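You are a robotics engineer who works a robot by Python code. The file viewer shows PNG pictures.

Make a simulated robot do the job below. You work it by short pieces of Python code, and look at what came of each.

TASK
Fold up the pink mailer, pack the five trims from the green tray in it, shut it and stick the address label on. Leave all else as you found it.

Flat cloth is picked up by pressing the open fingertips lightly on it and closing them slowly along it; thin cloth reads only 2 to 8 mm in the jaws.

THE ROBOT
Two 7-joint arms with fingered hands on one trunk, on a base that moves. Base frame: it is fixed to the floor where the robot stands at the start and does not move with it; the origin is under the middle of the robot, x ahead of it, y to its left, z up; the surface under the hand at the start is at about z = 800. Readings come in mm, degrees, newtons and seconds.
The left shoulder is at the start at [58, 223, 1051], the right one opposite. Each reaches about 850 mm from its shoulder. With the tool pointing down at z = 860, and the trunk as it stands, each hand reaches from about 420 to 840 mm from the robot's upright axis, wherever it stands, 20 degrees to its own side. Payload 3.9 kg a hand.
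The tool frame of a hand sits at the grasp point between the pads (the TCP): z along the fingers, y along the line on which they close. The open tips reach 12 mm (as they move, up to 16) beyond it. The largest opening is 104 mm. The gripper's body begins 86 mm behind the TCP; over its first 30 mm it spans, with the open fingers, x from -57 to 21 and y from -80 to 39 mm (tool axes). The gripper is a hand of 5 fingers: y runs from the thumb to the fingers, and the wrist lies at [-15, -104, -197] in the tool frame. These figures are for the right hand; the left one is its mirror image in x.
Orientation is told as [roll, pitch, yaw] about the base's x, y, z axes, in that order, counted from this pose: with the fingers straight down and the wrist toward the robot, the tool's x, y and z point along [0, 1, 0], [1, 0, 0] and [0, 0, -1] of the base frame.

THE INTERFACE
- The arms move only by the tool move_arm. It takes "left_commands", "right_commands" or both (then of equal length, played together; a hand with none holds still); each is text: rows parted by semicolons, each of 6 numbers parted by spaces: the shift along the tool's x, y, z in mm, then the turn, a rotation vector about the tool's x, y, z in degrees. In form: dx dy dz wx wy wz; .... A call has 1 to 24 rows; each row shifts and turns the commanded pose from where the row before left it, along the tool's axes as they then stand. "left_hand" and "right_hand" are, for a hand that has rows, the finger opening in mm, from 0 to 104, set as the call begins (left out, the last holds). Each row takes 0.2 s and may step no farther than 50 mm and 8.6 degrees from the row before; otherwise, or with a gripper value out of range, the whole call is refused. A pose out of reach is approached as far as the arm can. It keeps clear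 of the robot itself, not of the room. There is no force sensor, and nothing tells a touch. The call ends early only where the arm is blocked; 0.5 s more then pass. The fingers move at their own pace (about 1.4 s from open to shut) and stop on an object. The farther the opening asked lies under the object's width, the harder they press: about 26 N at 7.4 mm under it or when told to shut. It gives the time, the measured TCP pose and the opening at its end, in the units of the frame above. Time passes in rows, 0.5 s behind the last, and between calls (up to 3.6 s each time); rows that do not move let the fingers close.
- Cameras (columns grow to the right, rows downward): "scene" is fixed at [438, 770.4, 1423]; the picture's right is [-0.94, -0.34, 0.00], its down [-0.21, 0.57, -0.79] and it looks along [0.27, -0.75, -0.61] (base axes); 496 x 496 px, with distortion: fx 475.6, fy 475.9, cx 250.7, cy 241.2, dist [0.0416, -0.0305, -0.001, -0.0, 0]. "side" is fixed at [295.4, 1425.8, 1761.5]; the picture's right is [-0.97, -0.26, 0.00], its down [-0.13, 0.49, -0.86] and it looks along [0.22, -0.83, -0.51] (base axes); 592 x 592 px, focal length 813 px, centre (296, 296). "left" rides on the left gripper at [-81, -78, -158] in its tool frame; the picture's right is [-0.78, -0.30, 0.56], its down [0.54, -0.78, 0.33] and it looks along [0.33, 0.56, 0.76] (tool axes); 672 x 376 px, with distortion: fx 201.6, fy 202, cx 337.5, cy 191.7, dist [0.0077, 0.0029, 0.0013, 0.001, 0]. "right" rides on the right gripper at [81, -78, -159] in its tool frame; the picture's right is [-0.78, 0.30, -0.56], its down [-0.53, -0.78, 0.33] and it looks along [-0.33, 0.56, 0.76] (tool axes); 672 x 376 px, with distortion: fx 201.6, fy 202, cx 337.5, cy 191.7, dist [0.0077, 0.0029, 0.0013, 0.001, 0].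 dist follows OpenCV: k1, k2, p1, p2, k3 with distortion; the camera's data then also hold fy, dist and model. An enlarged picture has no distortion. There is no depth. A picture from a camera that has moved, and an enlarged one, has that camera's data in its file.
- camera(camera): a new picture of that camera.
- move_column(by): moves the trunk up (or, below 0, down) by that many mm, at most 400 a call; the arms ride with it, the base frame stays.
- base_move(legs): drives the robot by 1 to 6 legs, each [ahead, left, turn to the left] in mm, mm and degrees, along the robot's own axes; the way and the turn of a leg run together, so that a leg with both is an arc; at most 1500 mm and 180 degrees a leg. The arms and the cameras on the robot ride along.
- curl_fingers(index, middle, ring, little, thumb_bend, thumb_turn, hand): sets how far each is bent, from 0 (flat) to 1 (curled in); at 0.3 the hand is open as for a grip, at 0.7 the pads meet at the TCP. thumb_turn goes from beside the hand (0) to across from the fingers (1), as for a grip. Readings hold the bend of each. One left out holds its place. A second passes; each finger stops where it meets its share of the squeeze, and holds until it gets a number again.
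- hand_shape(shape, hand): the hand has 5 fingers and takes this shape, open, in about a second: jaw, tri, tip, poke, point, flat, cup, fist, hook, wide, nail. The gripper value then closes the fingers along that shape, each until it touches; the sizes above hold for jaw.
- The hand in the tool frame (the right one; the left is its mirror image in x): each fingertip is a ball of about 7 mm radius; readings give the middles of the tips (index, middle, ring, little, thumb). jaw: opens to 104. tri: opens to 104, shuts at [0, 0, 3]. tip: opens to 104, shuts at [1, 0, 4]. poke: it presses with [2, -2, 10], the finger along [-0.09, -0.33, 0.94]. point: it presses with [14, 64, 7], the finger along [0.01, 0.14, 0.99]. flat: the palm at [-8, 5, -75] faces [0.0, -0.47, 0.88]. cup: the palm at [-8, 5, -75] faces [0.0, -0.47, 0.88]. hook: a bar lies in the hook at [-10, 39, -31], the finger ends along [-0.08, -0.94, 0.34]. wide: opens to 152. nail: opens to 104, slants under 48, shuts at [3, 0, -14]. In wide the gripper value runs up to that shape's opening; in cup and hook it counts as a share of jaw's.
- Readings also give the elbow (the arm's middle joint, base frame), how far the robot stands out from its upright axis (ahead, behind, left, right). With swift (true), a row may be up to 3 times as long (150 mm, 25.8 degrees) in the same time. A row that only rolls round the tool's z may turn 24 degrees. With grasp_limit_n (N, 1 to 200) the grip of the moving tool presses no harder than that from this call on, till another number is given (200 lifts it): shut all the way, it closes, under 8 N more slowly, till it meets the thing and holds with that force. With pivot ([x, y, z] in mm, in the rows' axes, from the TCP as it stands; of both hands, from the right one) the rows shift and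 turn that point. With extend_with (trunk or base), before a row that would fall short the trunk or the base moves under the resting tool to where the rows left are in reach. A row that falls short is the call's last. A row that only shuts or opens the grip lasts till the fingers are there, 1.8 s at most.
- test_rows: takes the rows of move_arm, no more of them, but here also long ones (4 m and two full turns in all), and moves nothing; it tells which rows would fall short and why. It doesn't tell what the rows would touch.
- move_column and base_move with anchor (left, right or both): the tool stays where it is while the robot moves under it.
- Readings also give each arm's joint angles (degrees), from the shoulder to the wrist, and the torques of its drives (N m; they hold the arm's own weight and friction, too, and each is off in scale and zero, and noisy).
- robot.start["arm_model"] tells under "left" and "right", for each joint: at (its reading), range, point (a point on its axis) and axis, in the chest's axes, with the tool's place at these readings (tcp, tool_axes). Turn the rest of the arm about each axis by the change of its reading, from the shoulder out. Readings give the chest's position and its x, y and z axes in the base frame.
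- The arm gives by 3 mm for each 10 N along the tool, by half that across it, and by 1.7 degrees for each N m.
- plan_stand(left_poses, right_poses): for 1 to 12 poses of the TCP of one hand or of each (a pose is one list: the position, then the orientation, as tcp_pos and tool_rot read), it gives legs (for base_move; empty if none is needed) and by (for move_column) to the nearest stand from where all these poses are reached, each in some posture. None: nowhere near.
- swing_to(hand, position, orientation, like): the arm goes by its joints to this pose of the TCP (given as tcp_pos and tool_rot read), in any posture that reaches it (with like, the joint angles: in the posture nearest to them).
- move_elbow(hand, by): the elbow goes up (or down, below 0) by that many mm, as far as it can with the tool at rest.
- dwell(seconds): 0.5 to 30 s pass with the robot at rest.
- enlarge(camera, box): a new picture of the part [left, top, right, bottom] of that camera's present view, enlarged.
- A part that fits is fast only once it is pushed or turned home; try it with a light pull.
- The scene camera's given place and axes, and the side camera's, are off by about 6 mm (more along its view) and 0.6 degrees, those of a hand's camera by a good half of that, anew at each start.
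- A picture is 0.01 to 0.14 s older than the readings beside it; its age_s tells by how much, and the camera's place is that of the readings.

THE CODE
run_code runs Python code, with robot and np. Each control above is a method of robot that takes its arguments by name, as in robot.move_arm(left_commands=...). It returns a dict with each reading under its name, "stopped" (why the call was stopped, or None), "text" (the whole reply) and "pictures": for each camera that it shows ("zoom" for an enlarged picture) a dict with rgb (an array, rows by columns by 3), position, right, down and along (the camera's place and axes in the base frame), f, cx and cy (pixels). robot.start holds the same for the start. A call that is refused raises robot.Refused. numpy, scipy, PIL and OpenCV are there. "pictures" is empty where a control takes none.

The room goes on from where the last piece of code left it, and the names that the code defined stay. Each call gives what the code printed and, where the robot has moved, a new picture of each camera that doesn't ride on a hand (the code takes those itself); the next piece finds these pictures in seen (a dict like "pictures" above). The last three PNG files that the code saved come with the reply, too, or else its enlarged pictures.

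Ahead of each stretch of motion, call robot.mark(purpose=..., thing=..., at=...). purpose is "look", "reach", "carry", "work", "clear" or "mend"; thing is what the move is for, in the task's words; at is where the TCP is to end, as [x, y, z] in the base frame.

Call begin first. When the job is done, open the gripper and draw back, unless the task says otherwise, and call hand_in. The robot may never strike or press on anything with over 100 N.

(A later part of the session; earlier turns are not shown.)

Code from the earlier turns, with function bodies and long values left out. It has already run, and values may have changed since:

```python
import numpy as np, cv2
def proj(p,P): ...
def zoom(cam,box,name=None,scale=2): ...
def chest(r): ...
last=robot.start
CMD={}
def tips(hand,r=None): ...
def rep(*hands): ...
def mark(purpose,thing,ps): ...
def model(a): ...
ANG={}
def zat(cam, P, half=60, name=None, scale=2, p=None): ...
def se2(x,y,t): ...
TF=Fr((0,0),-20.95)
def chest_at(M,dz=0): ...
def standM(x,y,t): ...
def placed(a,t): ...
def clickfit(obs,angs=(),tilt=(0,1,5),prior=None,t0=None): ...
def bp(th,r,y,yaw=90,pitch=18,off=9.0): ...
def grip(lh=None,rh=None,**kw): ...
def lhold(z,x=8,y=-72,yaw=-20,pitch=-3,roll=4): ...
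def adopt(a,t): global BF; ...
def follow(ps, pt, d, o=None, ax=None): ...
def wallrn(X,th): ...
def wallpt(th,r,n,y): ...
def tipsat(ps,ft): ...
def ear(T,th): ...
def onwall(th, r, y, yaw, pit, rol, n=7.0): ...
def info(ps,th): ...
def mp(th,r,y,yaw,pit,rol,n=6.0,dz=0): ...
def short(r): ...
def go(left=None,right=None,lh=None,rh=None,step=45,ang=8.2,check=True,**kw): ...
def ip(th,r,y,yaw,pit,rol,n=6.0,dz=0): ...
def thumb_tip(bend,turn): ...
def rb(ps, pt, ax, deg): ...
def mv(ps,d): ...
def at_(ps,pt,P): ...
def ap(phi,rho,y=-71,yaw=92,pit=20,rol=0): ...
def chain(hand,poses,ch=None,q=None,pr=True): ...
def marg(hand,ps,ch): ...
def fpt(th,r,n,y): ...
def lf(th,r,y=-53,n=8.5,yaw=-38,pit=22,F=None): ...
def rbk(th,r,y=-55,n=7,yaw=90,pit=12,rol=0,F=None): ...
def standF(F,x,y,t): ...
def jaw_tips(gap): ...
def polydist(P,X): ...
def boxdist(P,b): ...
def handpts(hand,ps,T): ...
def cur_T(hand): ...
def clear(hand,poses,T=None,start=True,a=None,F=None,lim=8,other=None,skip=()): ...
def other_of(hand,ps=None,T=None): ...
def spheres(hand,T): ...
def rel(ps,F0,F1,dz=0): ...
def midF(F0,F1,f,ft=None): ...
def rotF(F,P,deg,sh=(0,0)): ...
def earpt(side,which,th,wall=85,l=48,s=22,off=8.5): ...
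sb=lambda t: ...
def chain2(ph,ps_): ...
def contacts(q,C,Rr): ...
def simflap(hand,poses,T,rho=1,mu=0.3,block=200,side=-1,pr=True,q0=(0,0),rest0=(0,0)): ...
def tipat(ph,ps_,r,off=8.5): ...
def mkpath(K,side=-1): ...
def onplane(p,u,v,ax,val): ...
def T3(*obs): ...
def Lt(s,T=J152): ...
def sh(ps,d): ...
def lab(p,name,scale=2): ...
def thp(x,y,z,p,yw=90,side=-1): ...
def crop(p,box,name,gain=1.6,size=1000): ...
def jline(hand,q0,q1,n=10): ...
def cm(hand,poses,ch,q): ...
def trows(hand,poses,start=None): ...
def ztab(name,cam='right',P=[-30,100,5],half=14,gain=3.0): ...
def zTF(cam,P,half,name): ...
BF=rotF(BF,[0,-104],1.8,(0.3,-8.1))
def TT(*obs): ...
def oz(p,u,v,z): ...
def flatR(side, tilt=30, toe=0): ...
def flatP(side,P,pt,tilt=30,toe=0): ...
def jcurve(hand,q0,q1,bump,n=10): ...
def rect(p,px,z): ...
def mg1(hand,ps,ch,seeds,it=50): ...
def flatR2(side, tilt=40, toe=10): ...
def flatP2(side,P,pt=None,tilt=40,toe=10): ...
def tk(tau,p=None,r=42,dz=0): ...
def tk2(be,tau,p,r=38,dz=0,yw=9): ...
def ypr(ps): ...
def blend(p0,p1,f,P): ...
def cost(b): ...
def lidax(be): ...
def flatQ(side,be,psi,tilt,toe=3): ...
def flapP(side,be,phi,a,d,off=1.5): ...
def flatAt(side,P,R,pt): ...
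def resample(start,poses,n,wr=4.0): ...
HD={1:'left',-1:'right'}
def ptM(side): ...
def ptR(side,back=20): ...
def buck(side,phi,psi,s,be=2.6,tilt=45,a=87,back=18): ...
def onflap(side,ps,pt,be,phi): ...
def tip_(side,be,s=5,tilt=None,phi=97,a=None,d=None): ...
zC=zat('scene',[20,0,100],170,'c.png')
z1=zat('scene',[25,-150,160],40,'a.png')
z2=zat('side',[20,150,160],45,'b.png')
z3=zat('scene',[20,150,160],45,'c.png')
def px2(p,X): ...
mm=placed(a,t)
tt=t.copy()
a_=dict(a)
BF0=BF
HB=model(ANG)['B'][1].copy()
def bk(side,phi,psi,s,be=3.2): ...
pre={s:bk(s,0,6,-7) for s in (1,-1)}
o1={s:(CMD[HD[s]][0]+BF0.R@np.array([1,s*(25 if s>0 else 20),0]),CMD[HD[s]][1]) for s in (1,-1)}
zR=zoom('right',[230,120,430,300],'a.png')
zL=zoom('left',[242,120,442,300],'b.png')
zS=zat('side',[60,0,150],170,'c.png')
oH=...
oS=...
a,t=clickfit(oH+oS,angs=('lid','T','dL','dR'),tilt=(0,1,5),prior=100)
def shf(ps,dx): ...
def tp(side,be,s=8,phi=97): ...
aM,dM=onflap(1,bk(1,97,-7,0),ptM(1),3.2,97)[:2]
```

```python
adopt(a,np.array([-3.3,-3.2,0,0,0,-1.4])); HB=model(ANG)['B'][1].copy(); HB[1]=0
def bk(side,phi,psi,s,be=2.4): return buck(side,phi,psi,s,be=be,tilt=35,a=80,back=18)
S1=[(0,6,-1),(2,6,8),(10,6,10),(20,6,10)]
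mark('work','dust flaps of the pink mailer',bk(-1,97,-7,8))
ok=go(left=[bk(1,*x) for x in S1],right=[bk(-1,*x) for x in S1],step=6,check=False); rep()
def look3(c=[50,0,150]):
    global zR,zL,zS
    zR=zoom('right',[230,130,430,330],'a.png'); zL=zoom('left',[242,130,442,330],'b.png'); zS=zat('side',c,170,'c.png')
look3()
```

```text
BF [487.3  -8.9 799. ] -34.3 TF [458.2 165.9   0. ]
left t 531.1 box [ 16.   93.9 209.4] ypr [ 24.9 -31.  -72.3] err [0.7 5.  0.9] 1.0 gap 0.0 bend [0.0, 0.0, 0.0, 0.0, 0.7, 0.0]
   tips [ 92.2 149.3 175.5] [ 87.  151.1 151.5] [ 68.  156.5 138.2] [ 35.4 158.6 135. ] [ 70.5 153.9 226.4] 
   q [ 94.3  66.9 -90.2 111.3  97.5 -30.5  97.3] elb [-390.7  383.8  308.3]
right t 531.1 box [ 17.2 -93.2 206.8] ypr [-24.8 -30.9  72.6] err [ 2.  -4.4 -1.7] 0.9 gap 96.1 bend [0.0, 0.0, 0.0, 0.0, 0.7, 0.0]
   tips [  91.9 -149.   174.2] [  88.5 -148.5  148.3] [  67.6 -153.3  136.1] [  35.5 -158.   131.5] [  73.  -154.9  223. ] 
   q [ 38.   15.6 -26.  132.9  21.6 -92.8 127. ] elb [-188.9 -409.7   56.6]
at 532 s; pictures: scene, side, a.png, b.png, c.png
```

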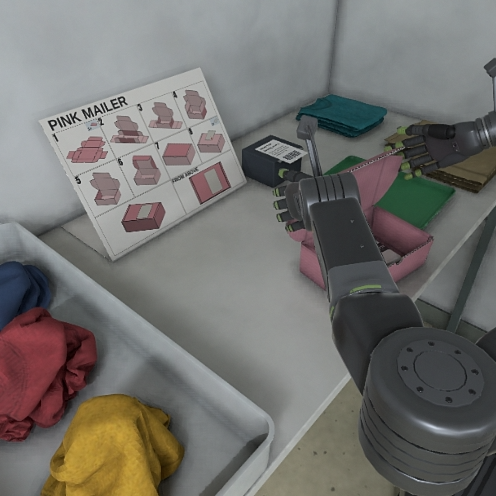

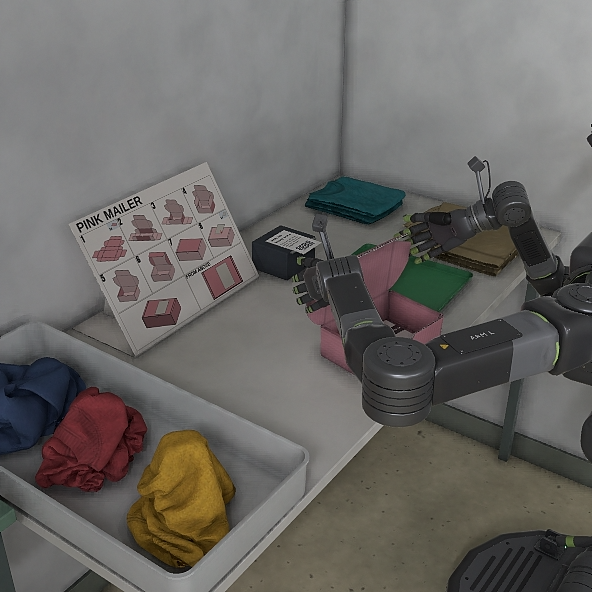

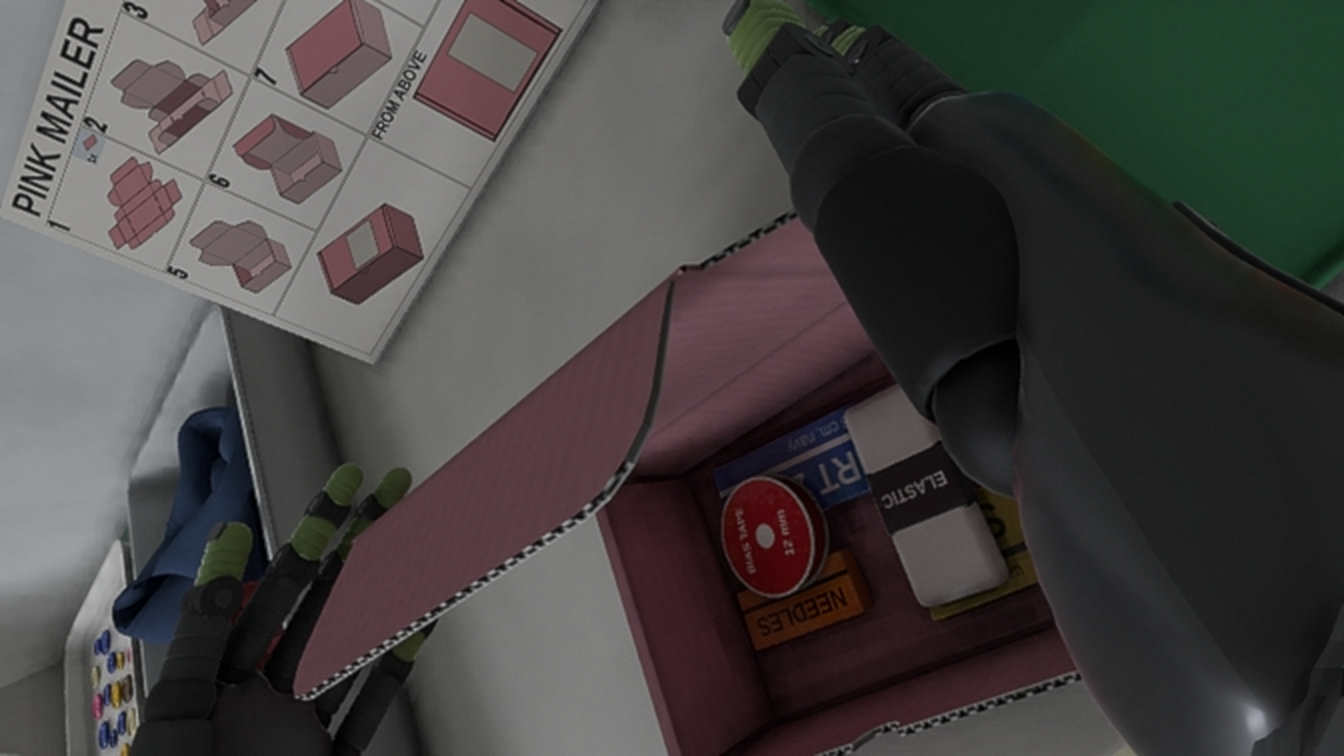

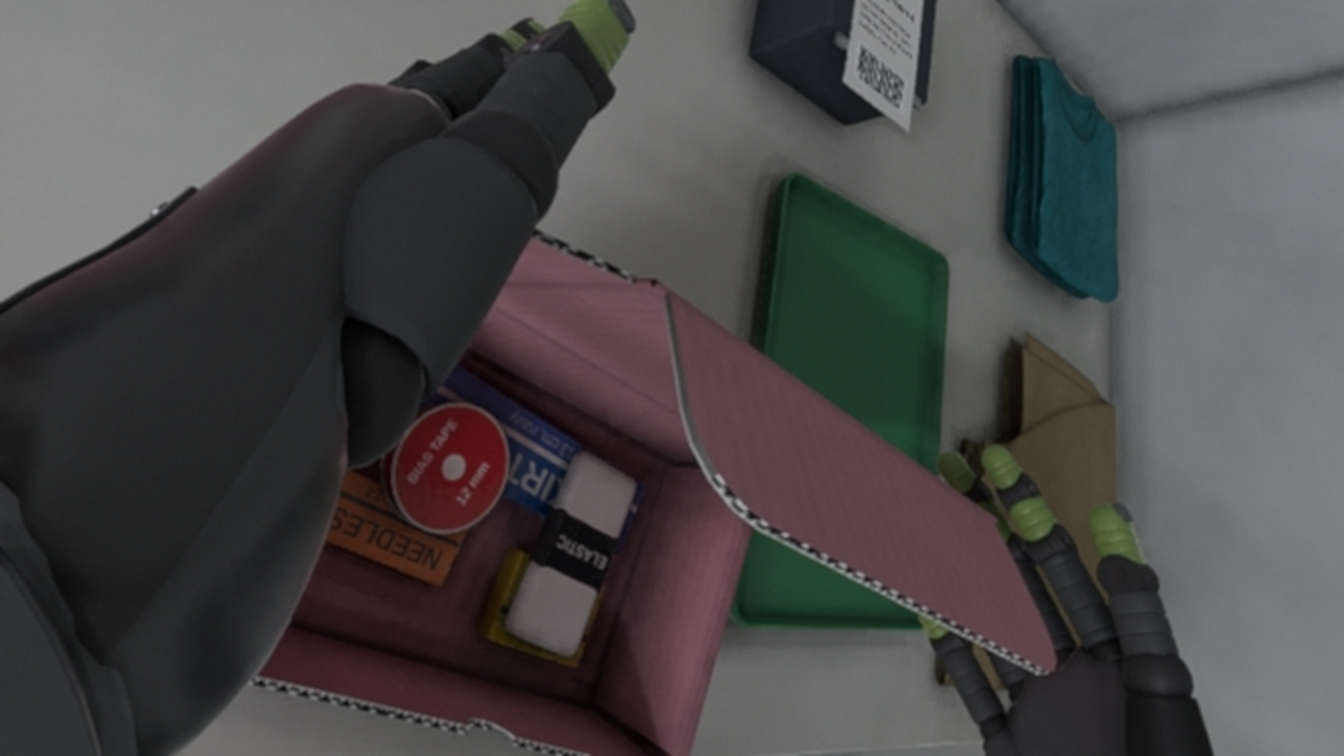

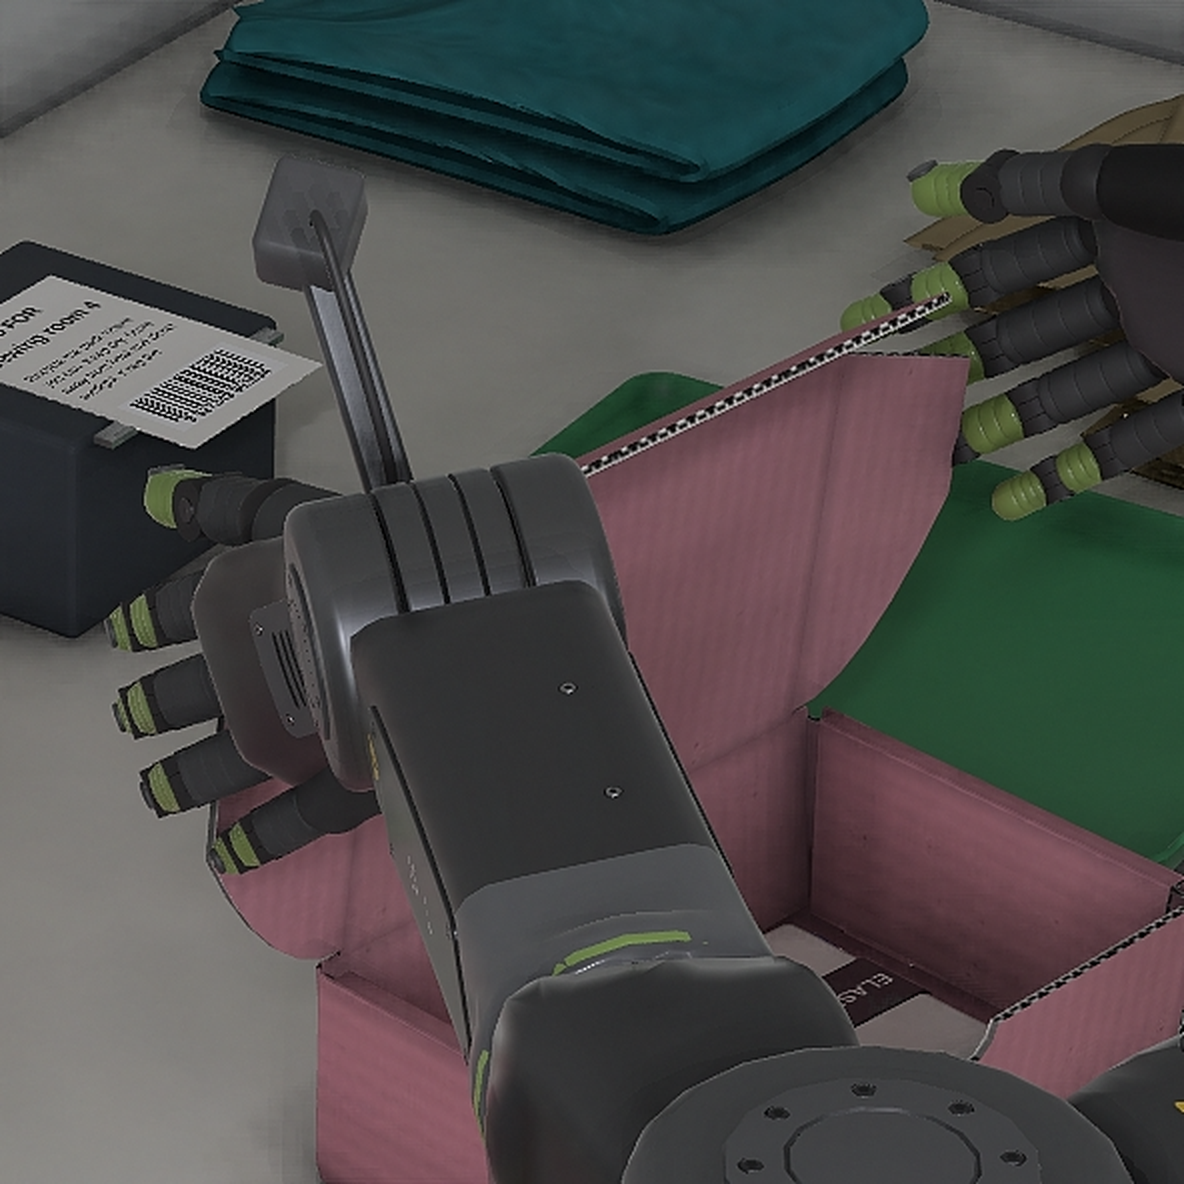

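```python
oH=[(zR,681,269,'lid',1),(zR,700,267,'dR',6),(zR,352,545,'lid',2),(zL,656,282,'lid',2),(zL,636,280,'dL',6),(zL,997,519,'lid',1),(zR,885,731,'F',3),(zL,482,724,'F',3)]
oS=[(zS,968,358,'dR',5),(zS,949,494,'dR',4),(zS,812,716,'B',1),(zS,321,967,'B',2),(zS,938,300,'T',3),(zS,208,861,'dL',4)]
a,t=clickfit(oH+oS,angs=('lid','T','dL','dR'),tilt=(0,1,5),t0=[-18,0,0,0,0,0],prior=100)
mm=placed(a,t); print([TF.l(BF.w(mm[k][0])).round() for k in ('oR','oL')])
print(last['left_fingertips'],last['right_fingertips'])
z1=zat('scene',[52,-150,150],40,'a.png'); z2=zat('side',[50,150,150],45,'b.png'); zC=zat('scene',[0,0,80],190,'c.png')
```

```text
pose [-17.5  -3.4   0.    0.    0.    1.6] {'lid': 9.5, 'T': 49.8, 'dL': 3.9, 'dR': 1.4} resid [1.9 1.5 1.3 2.7 1.4 5.3 4.6 5.7 0.8 2.5 2.5 2.9 1.7 2.6]
[array([350.,  76.,   1.]), array([393., 286.,   1.])]
[[-12.1, 96.7, -23.0], [10.5, 105.7, -19.8], [32.7, 99.7, -26.3], [54.1, 76.8, -35.8], [-41.0, 55.3, -46.2]] [[12.3, 95.0, -24.0], [-10.9, 105.5, -17.8], [-33.1, 97.2, -24.6], [-55.5, 76.2, -36.2], [41.0, 57.4, -47.0]]
at 532 s; pictures: a.png, b.png, c.png
```

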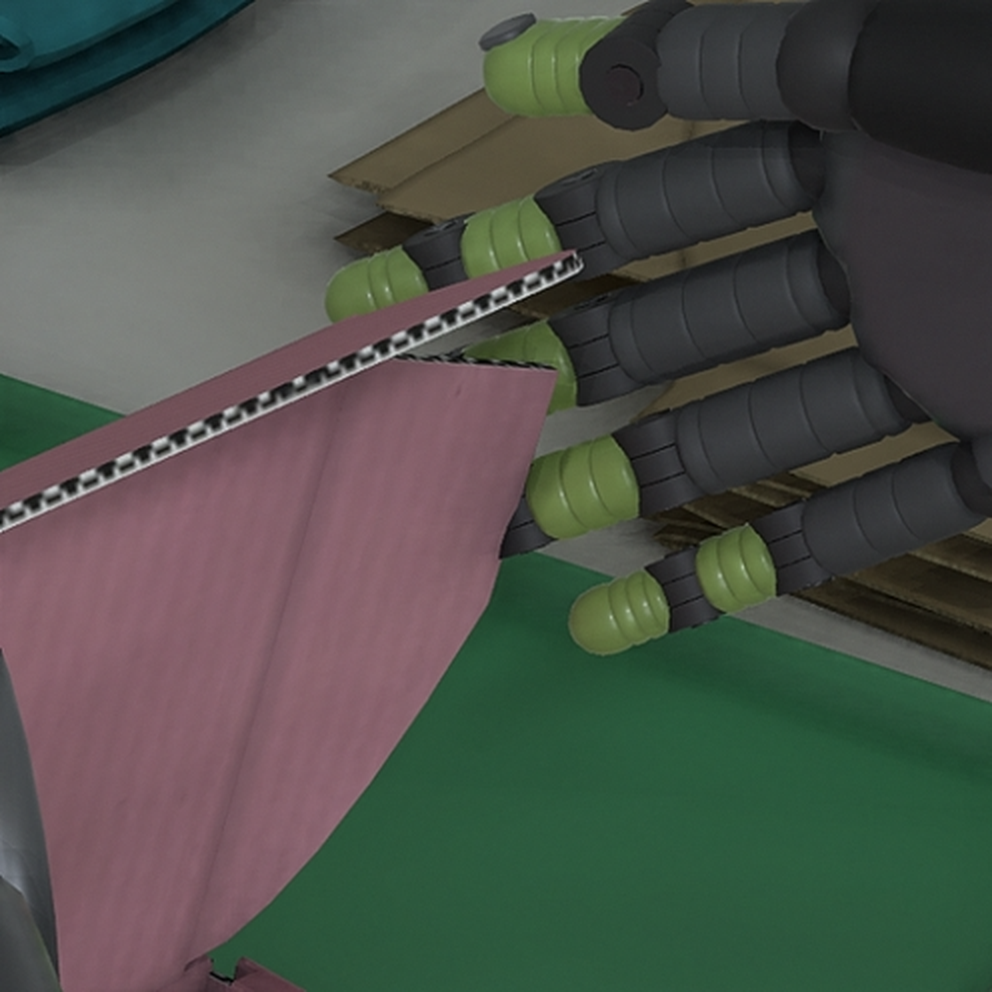

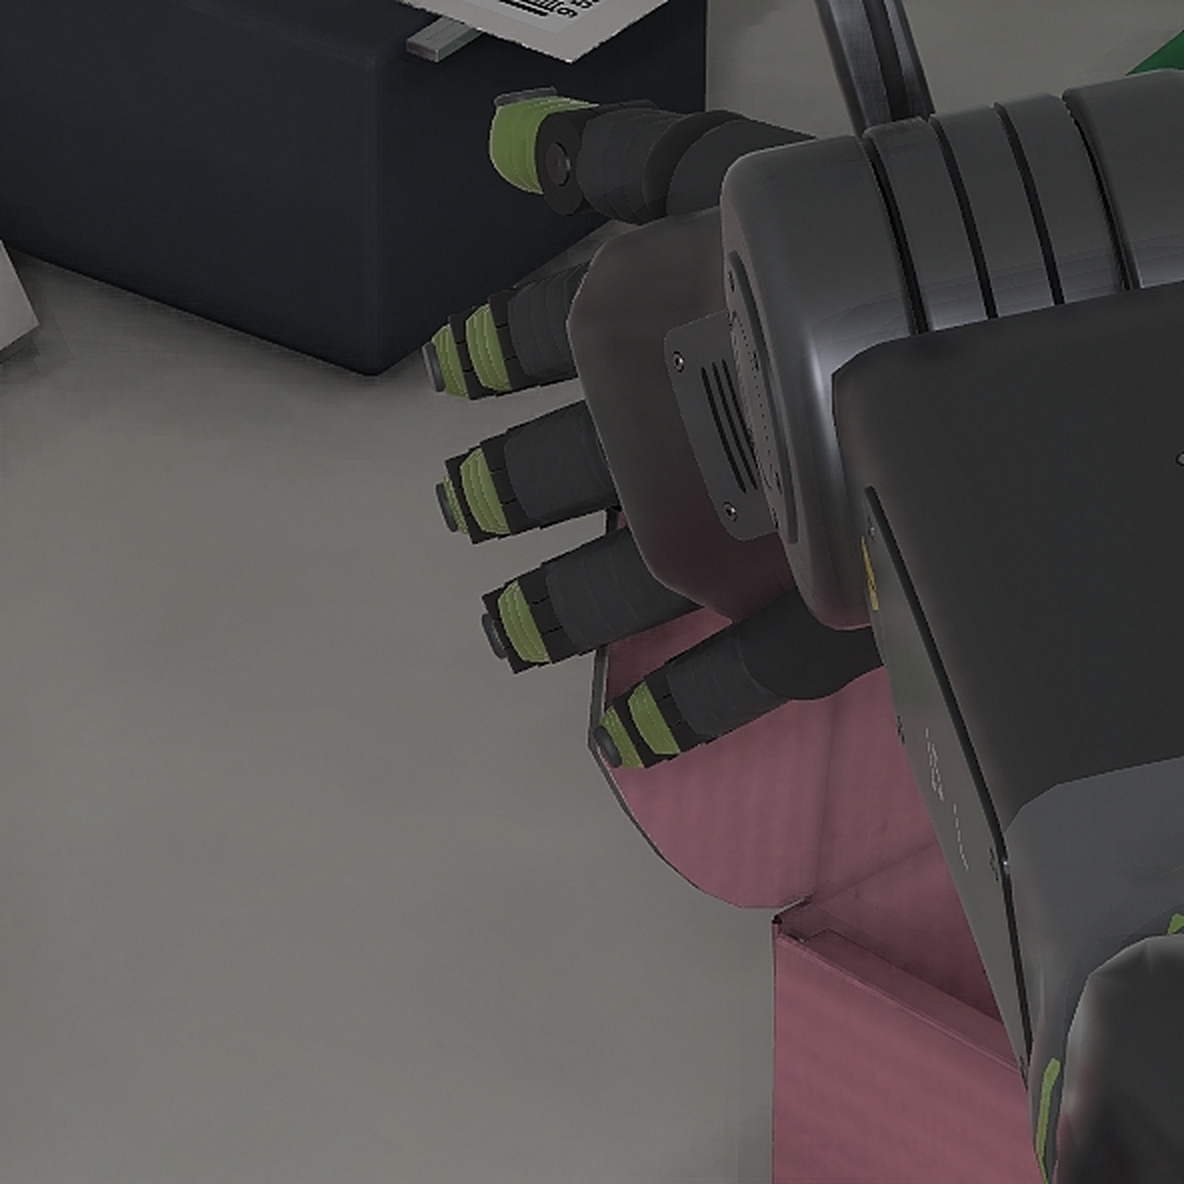

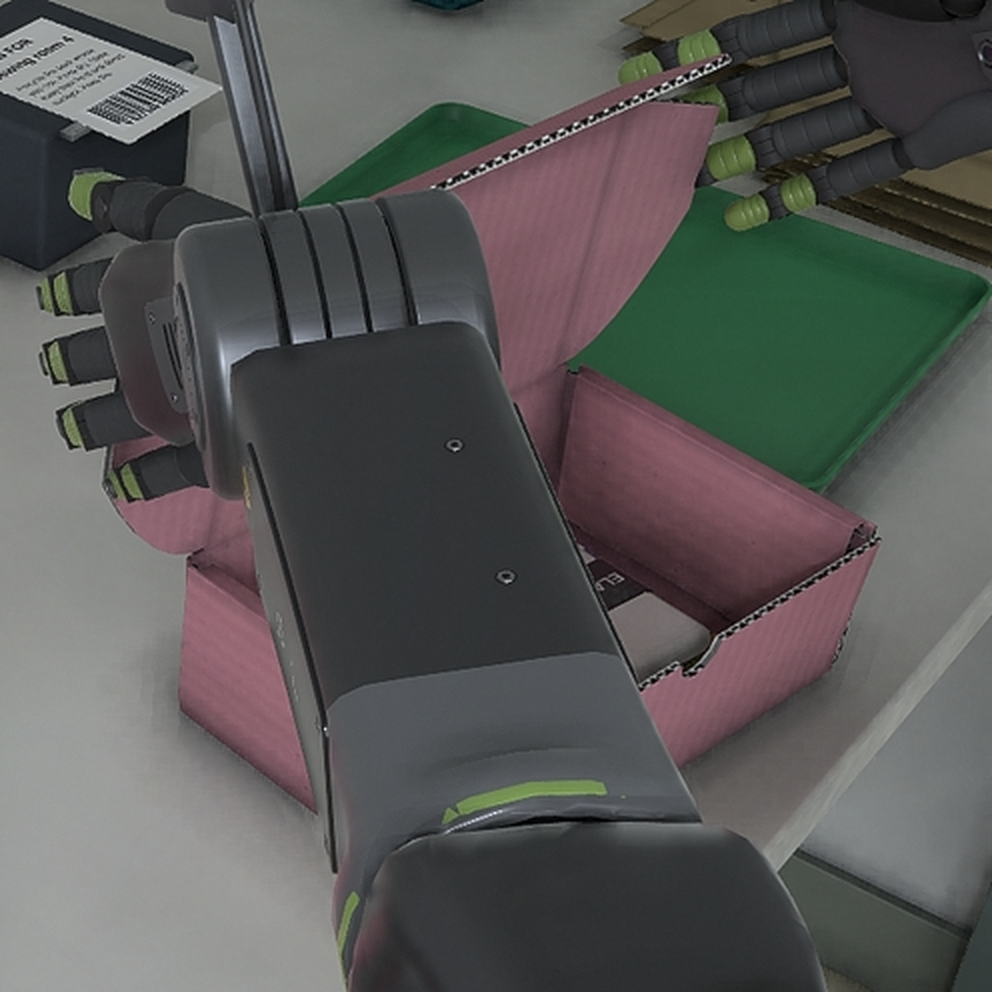

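```python
c0={s:CMD[HD[s]] for s in (1,-1)}
st=[(-2,2,-3.5),(-3,5,-4),(-3,8,-4)]
ok=go(left=[sh(c0[1],[x,-y,z]) for x,y,z in st],right=[sh(c0[-1],[x,y,z]) for x,y,z in st],step=6,check=False); rep()
look3()
```

```text
left t 533.6 box [ 12.2  86.6 206.7] ypr [ 25.7 -30.5 -71.7] err [-0.   5.8  2.2] 1.8 gap 0.0 bend [0.0, 0.0, 0.02, 0.0, 0.7, 0.0]
   tips [ 88.1 143.  173.7] [ 83.  145.1 149.8] [ 62.5 144.9 138. ] [ 28.7 152.1 132.8] [ 66.2 146.9 224.7] 
   q [ 94.6  66.6 -90.9 112.9  93.3 -30.3 101.4] elb [-390.8  385.1  309.7]
right t 533.6 box [ 13.6 -85.3 203.7] ypr [-25.1 -30.4  72.3] err [ 1.4 -4.4 -0.8] 1.4 gap 96.1 bend [0.0, 0.0, 0.0, 0.0, 0.7, 0.0]
   tips [  88.4 -141.5  172. ] [  86.2 -145.2  146.5] [  65.5 -150.5  135.4] [  32.1 -150.7  129. ] [  69.2 -147.   220.7] 
   q [ 37.9  14.7 -27.6 132.8  19.6 -93.  127.2] elb [-189.2 -403.1   52.4]
at 534 s; pictures: scene, side, a.png, b.png, c.png
```

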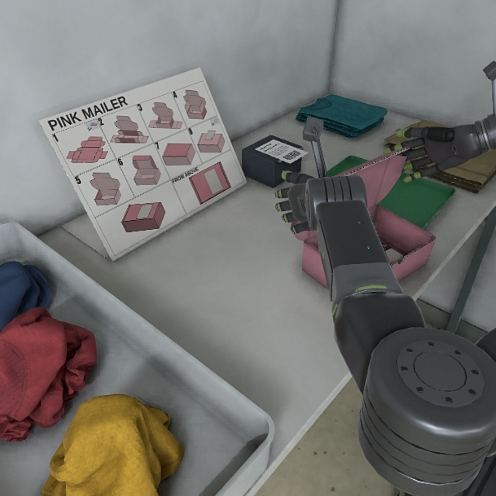

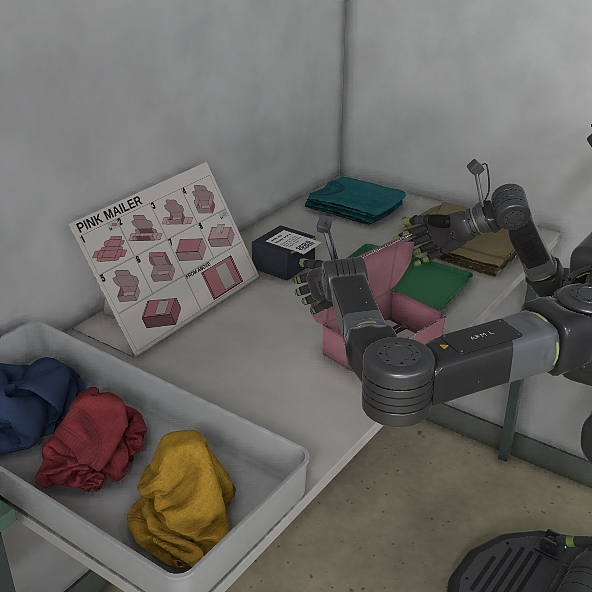

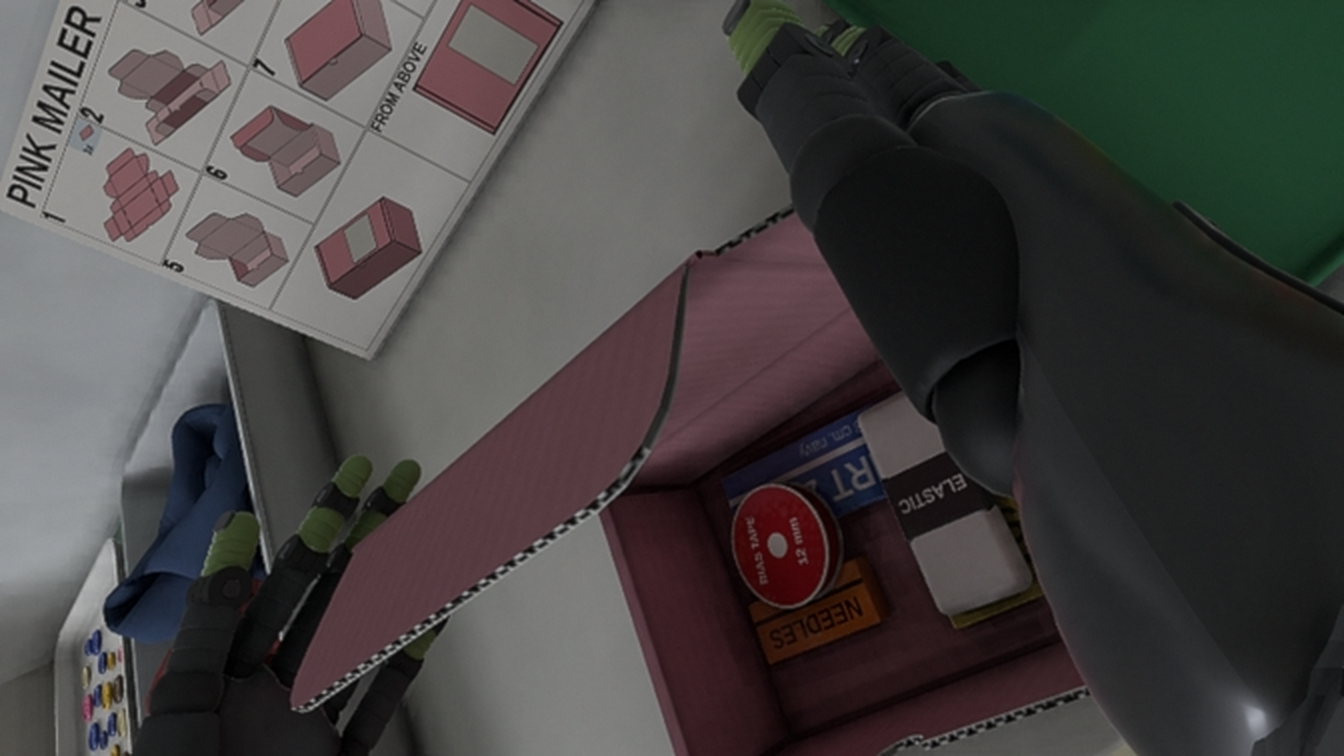

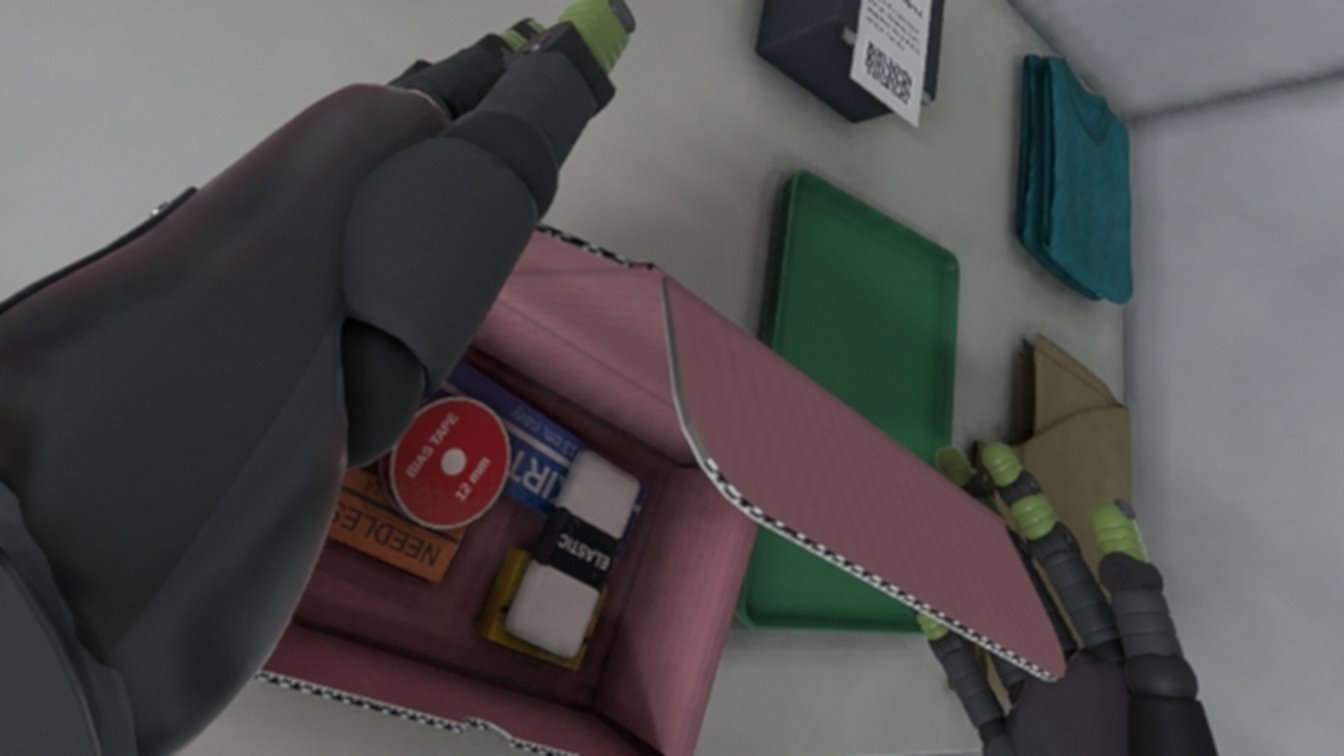

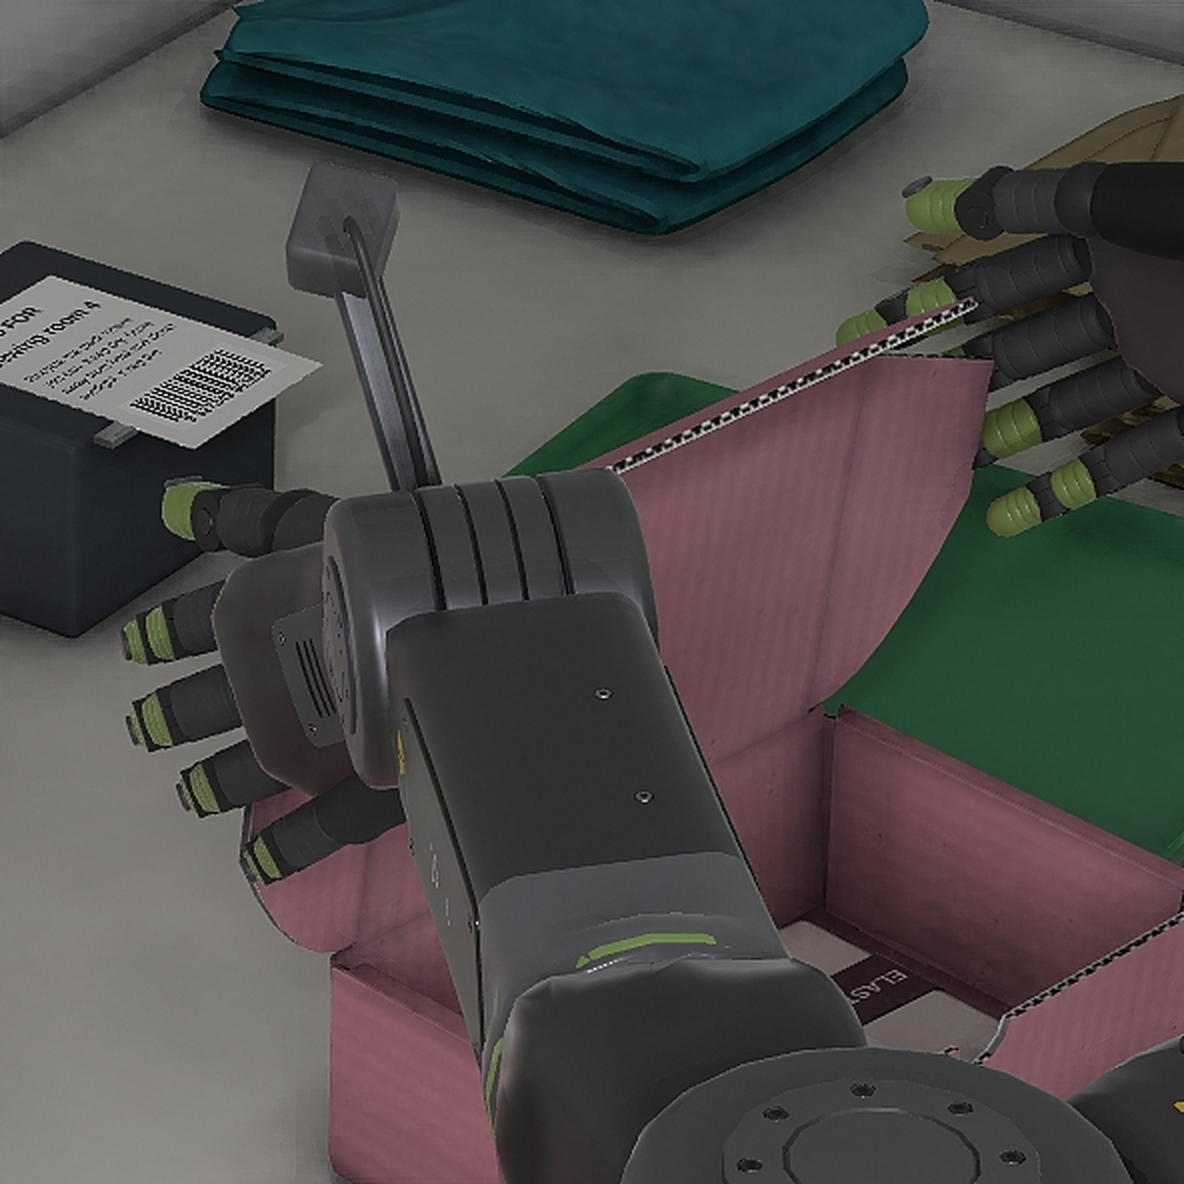

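```python
oH=[(zR,697,253,'lid',1),(zR,716,252,'dR',6),(zR,352,549,'lid',2),(zL,652,266,'lid',2),(zL,632,264,'dL',6),(zL,1004,519,'lid',1),(zR,905,744,'F',3),(zL,482,724,'F',3)]
oS=[(zS,993,361,'dR',5),(zS,968,498,'dR',4),(zS,830,714,'B',1),(zS,334,960,'B',2),(zS,966,303,'T',3),(zS,241,856,'dL',4)]
a,t=clickfit(oH+oS,angs=('lid','T','dL','dR'),tilt=(0,1,5),t0=[-18,0,0,0,0,0],prior=100)
a2,t2=clickfit(oH+oS,angs=('lid','T','dL','dR'),tilt=(0,1,2,3,4,5),t0=[-18,0,0,0,0,0],prior=100)
print(last['left_fingertips'],last['right_fingertips'],last['left_joint torques'],last['right_joint torques'])
print('R',onplane(zR,697,253,2,203).round(1),'L',onplane(zL,652,266,2,203).round(1))
z1=zat('scene',[48,-150,150],40,'a.png'); z2=zat('side',[45,150,150],45,'b.png'); zC=zat('scene',[0,0,80],190,'c.png')
```

```text
pose [-22.4  -4.1   0.    0.    0.    1.1] {'lid': 9.6, 'T': 49.7, 'dL': 8.7, 'dR': 2.1} resid [1.2 1.  2.4 1.2 2.4 5.4 2.  5.2 1.  1.7 1.3 0.3 1.2 2.2]
pose [-23.8  -4.7   2.2  -0.1   1.5   1.3] {'lid': 11.4, 'T': 49.8, 'dL': 8.3, 'dR': 2.6} resid [1.5 1.3 2.1 1.6 2.7 5.2 1.3 3.7 0.7 2.1 1.8 0.1 1.  2.1]
[[-12.1, 96.7, -23.0], [10.5, 105.7, -19.8], [31.9, 95.7, -21.9], [55.9, 74.8, -36.2], [-41.0, 55.3, -46.2]] [[12.3, 95.0, -24.0], [-10.2, 107.6, -21.3], [-31.4, 99.0, -28.8], [-55.5, 76.2, -36.2], [41.0, 57.4, -47.0]] [7.93, -8.04, 6.12, 4.36, 1.24, 1.37, 0.34] [12.14, -3.73, 0.01, 1.31, 1.03, 2.38, -0.09]
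R [ 40.8 -99.8 203. ] L [ 39.2  95.2 203. ]
at 534 s; pictures: a.png, b.png, c.png
```

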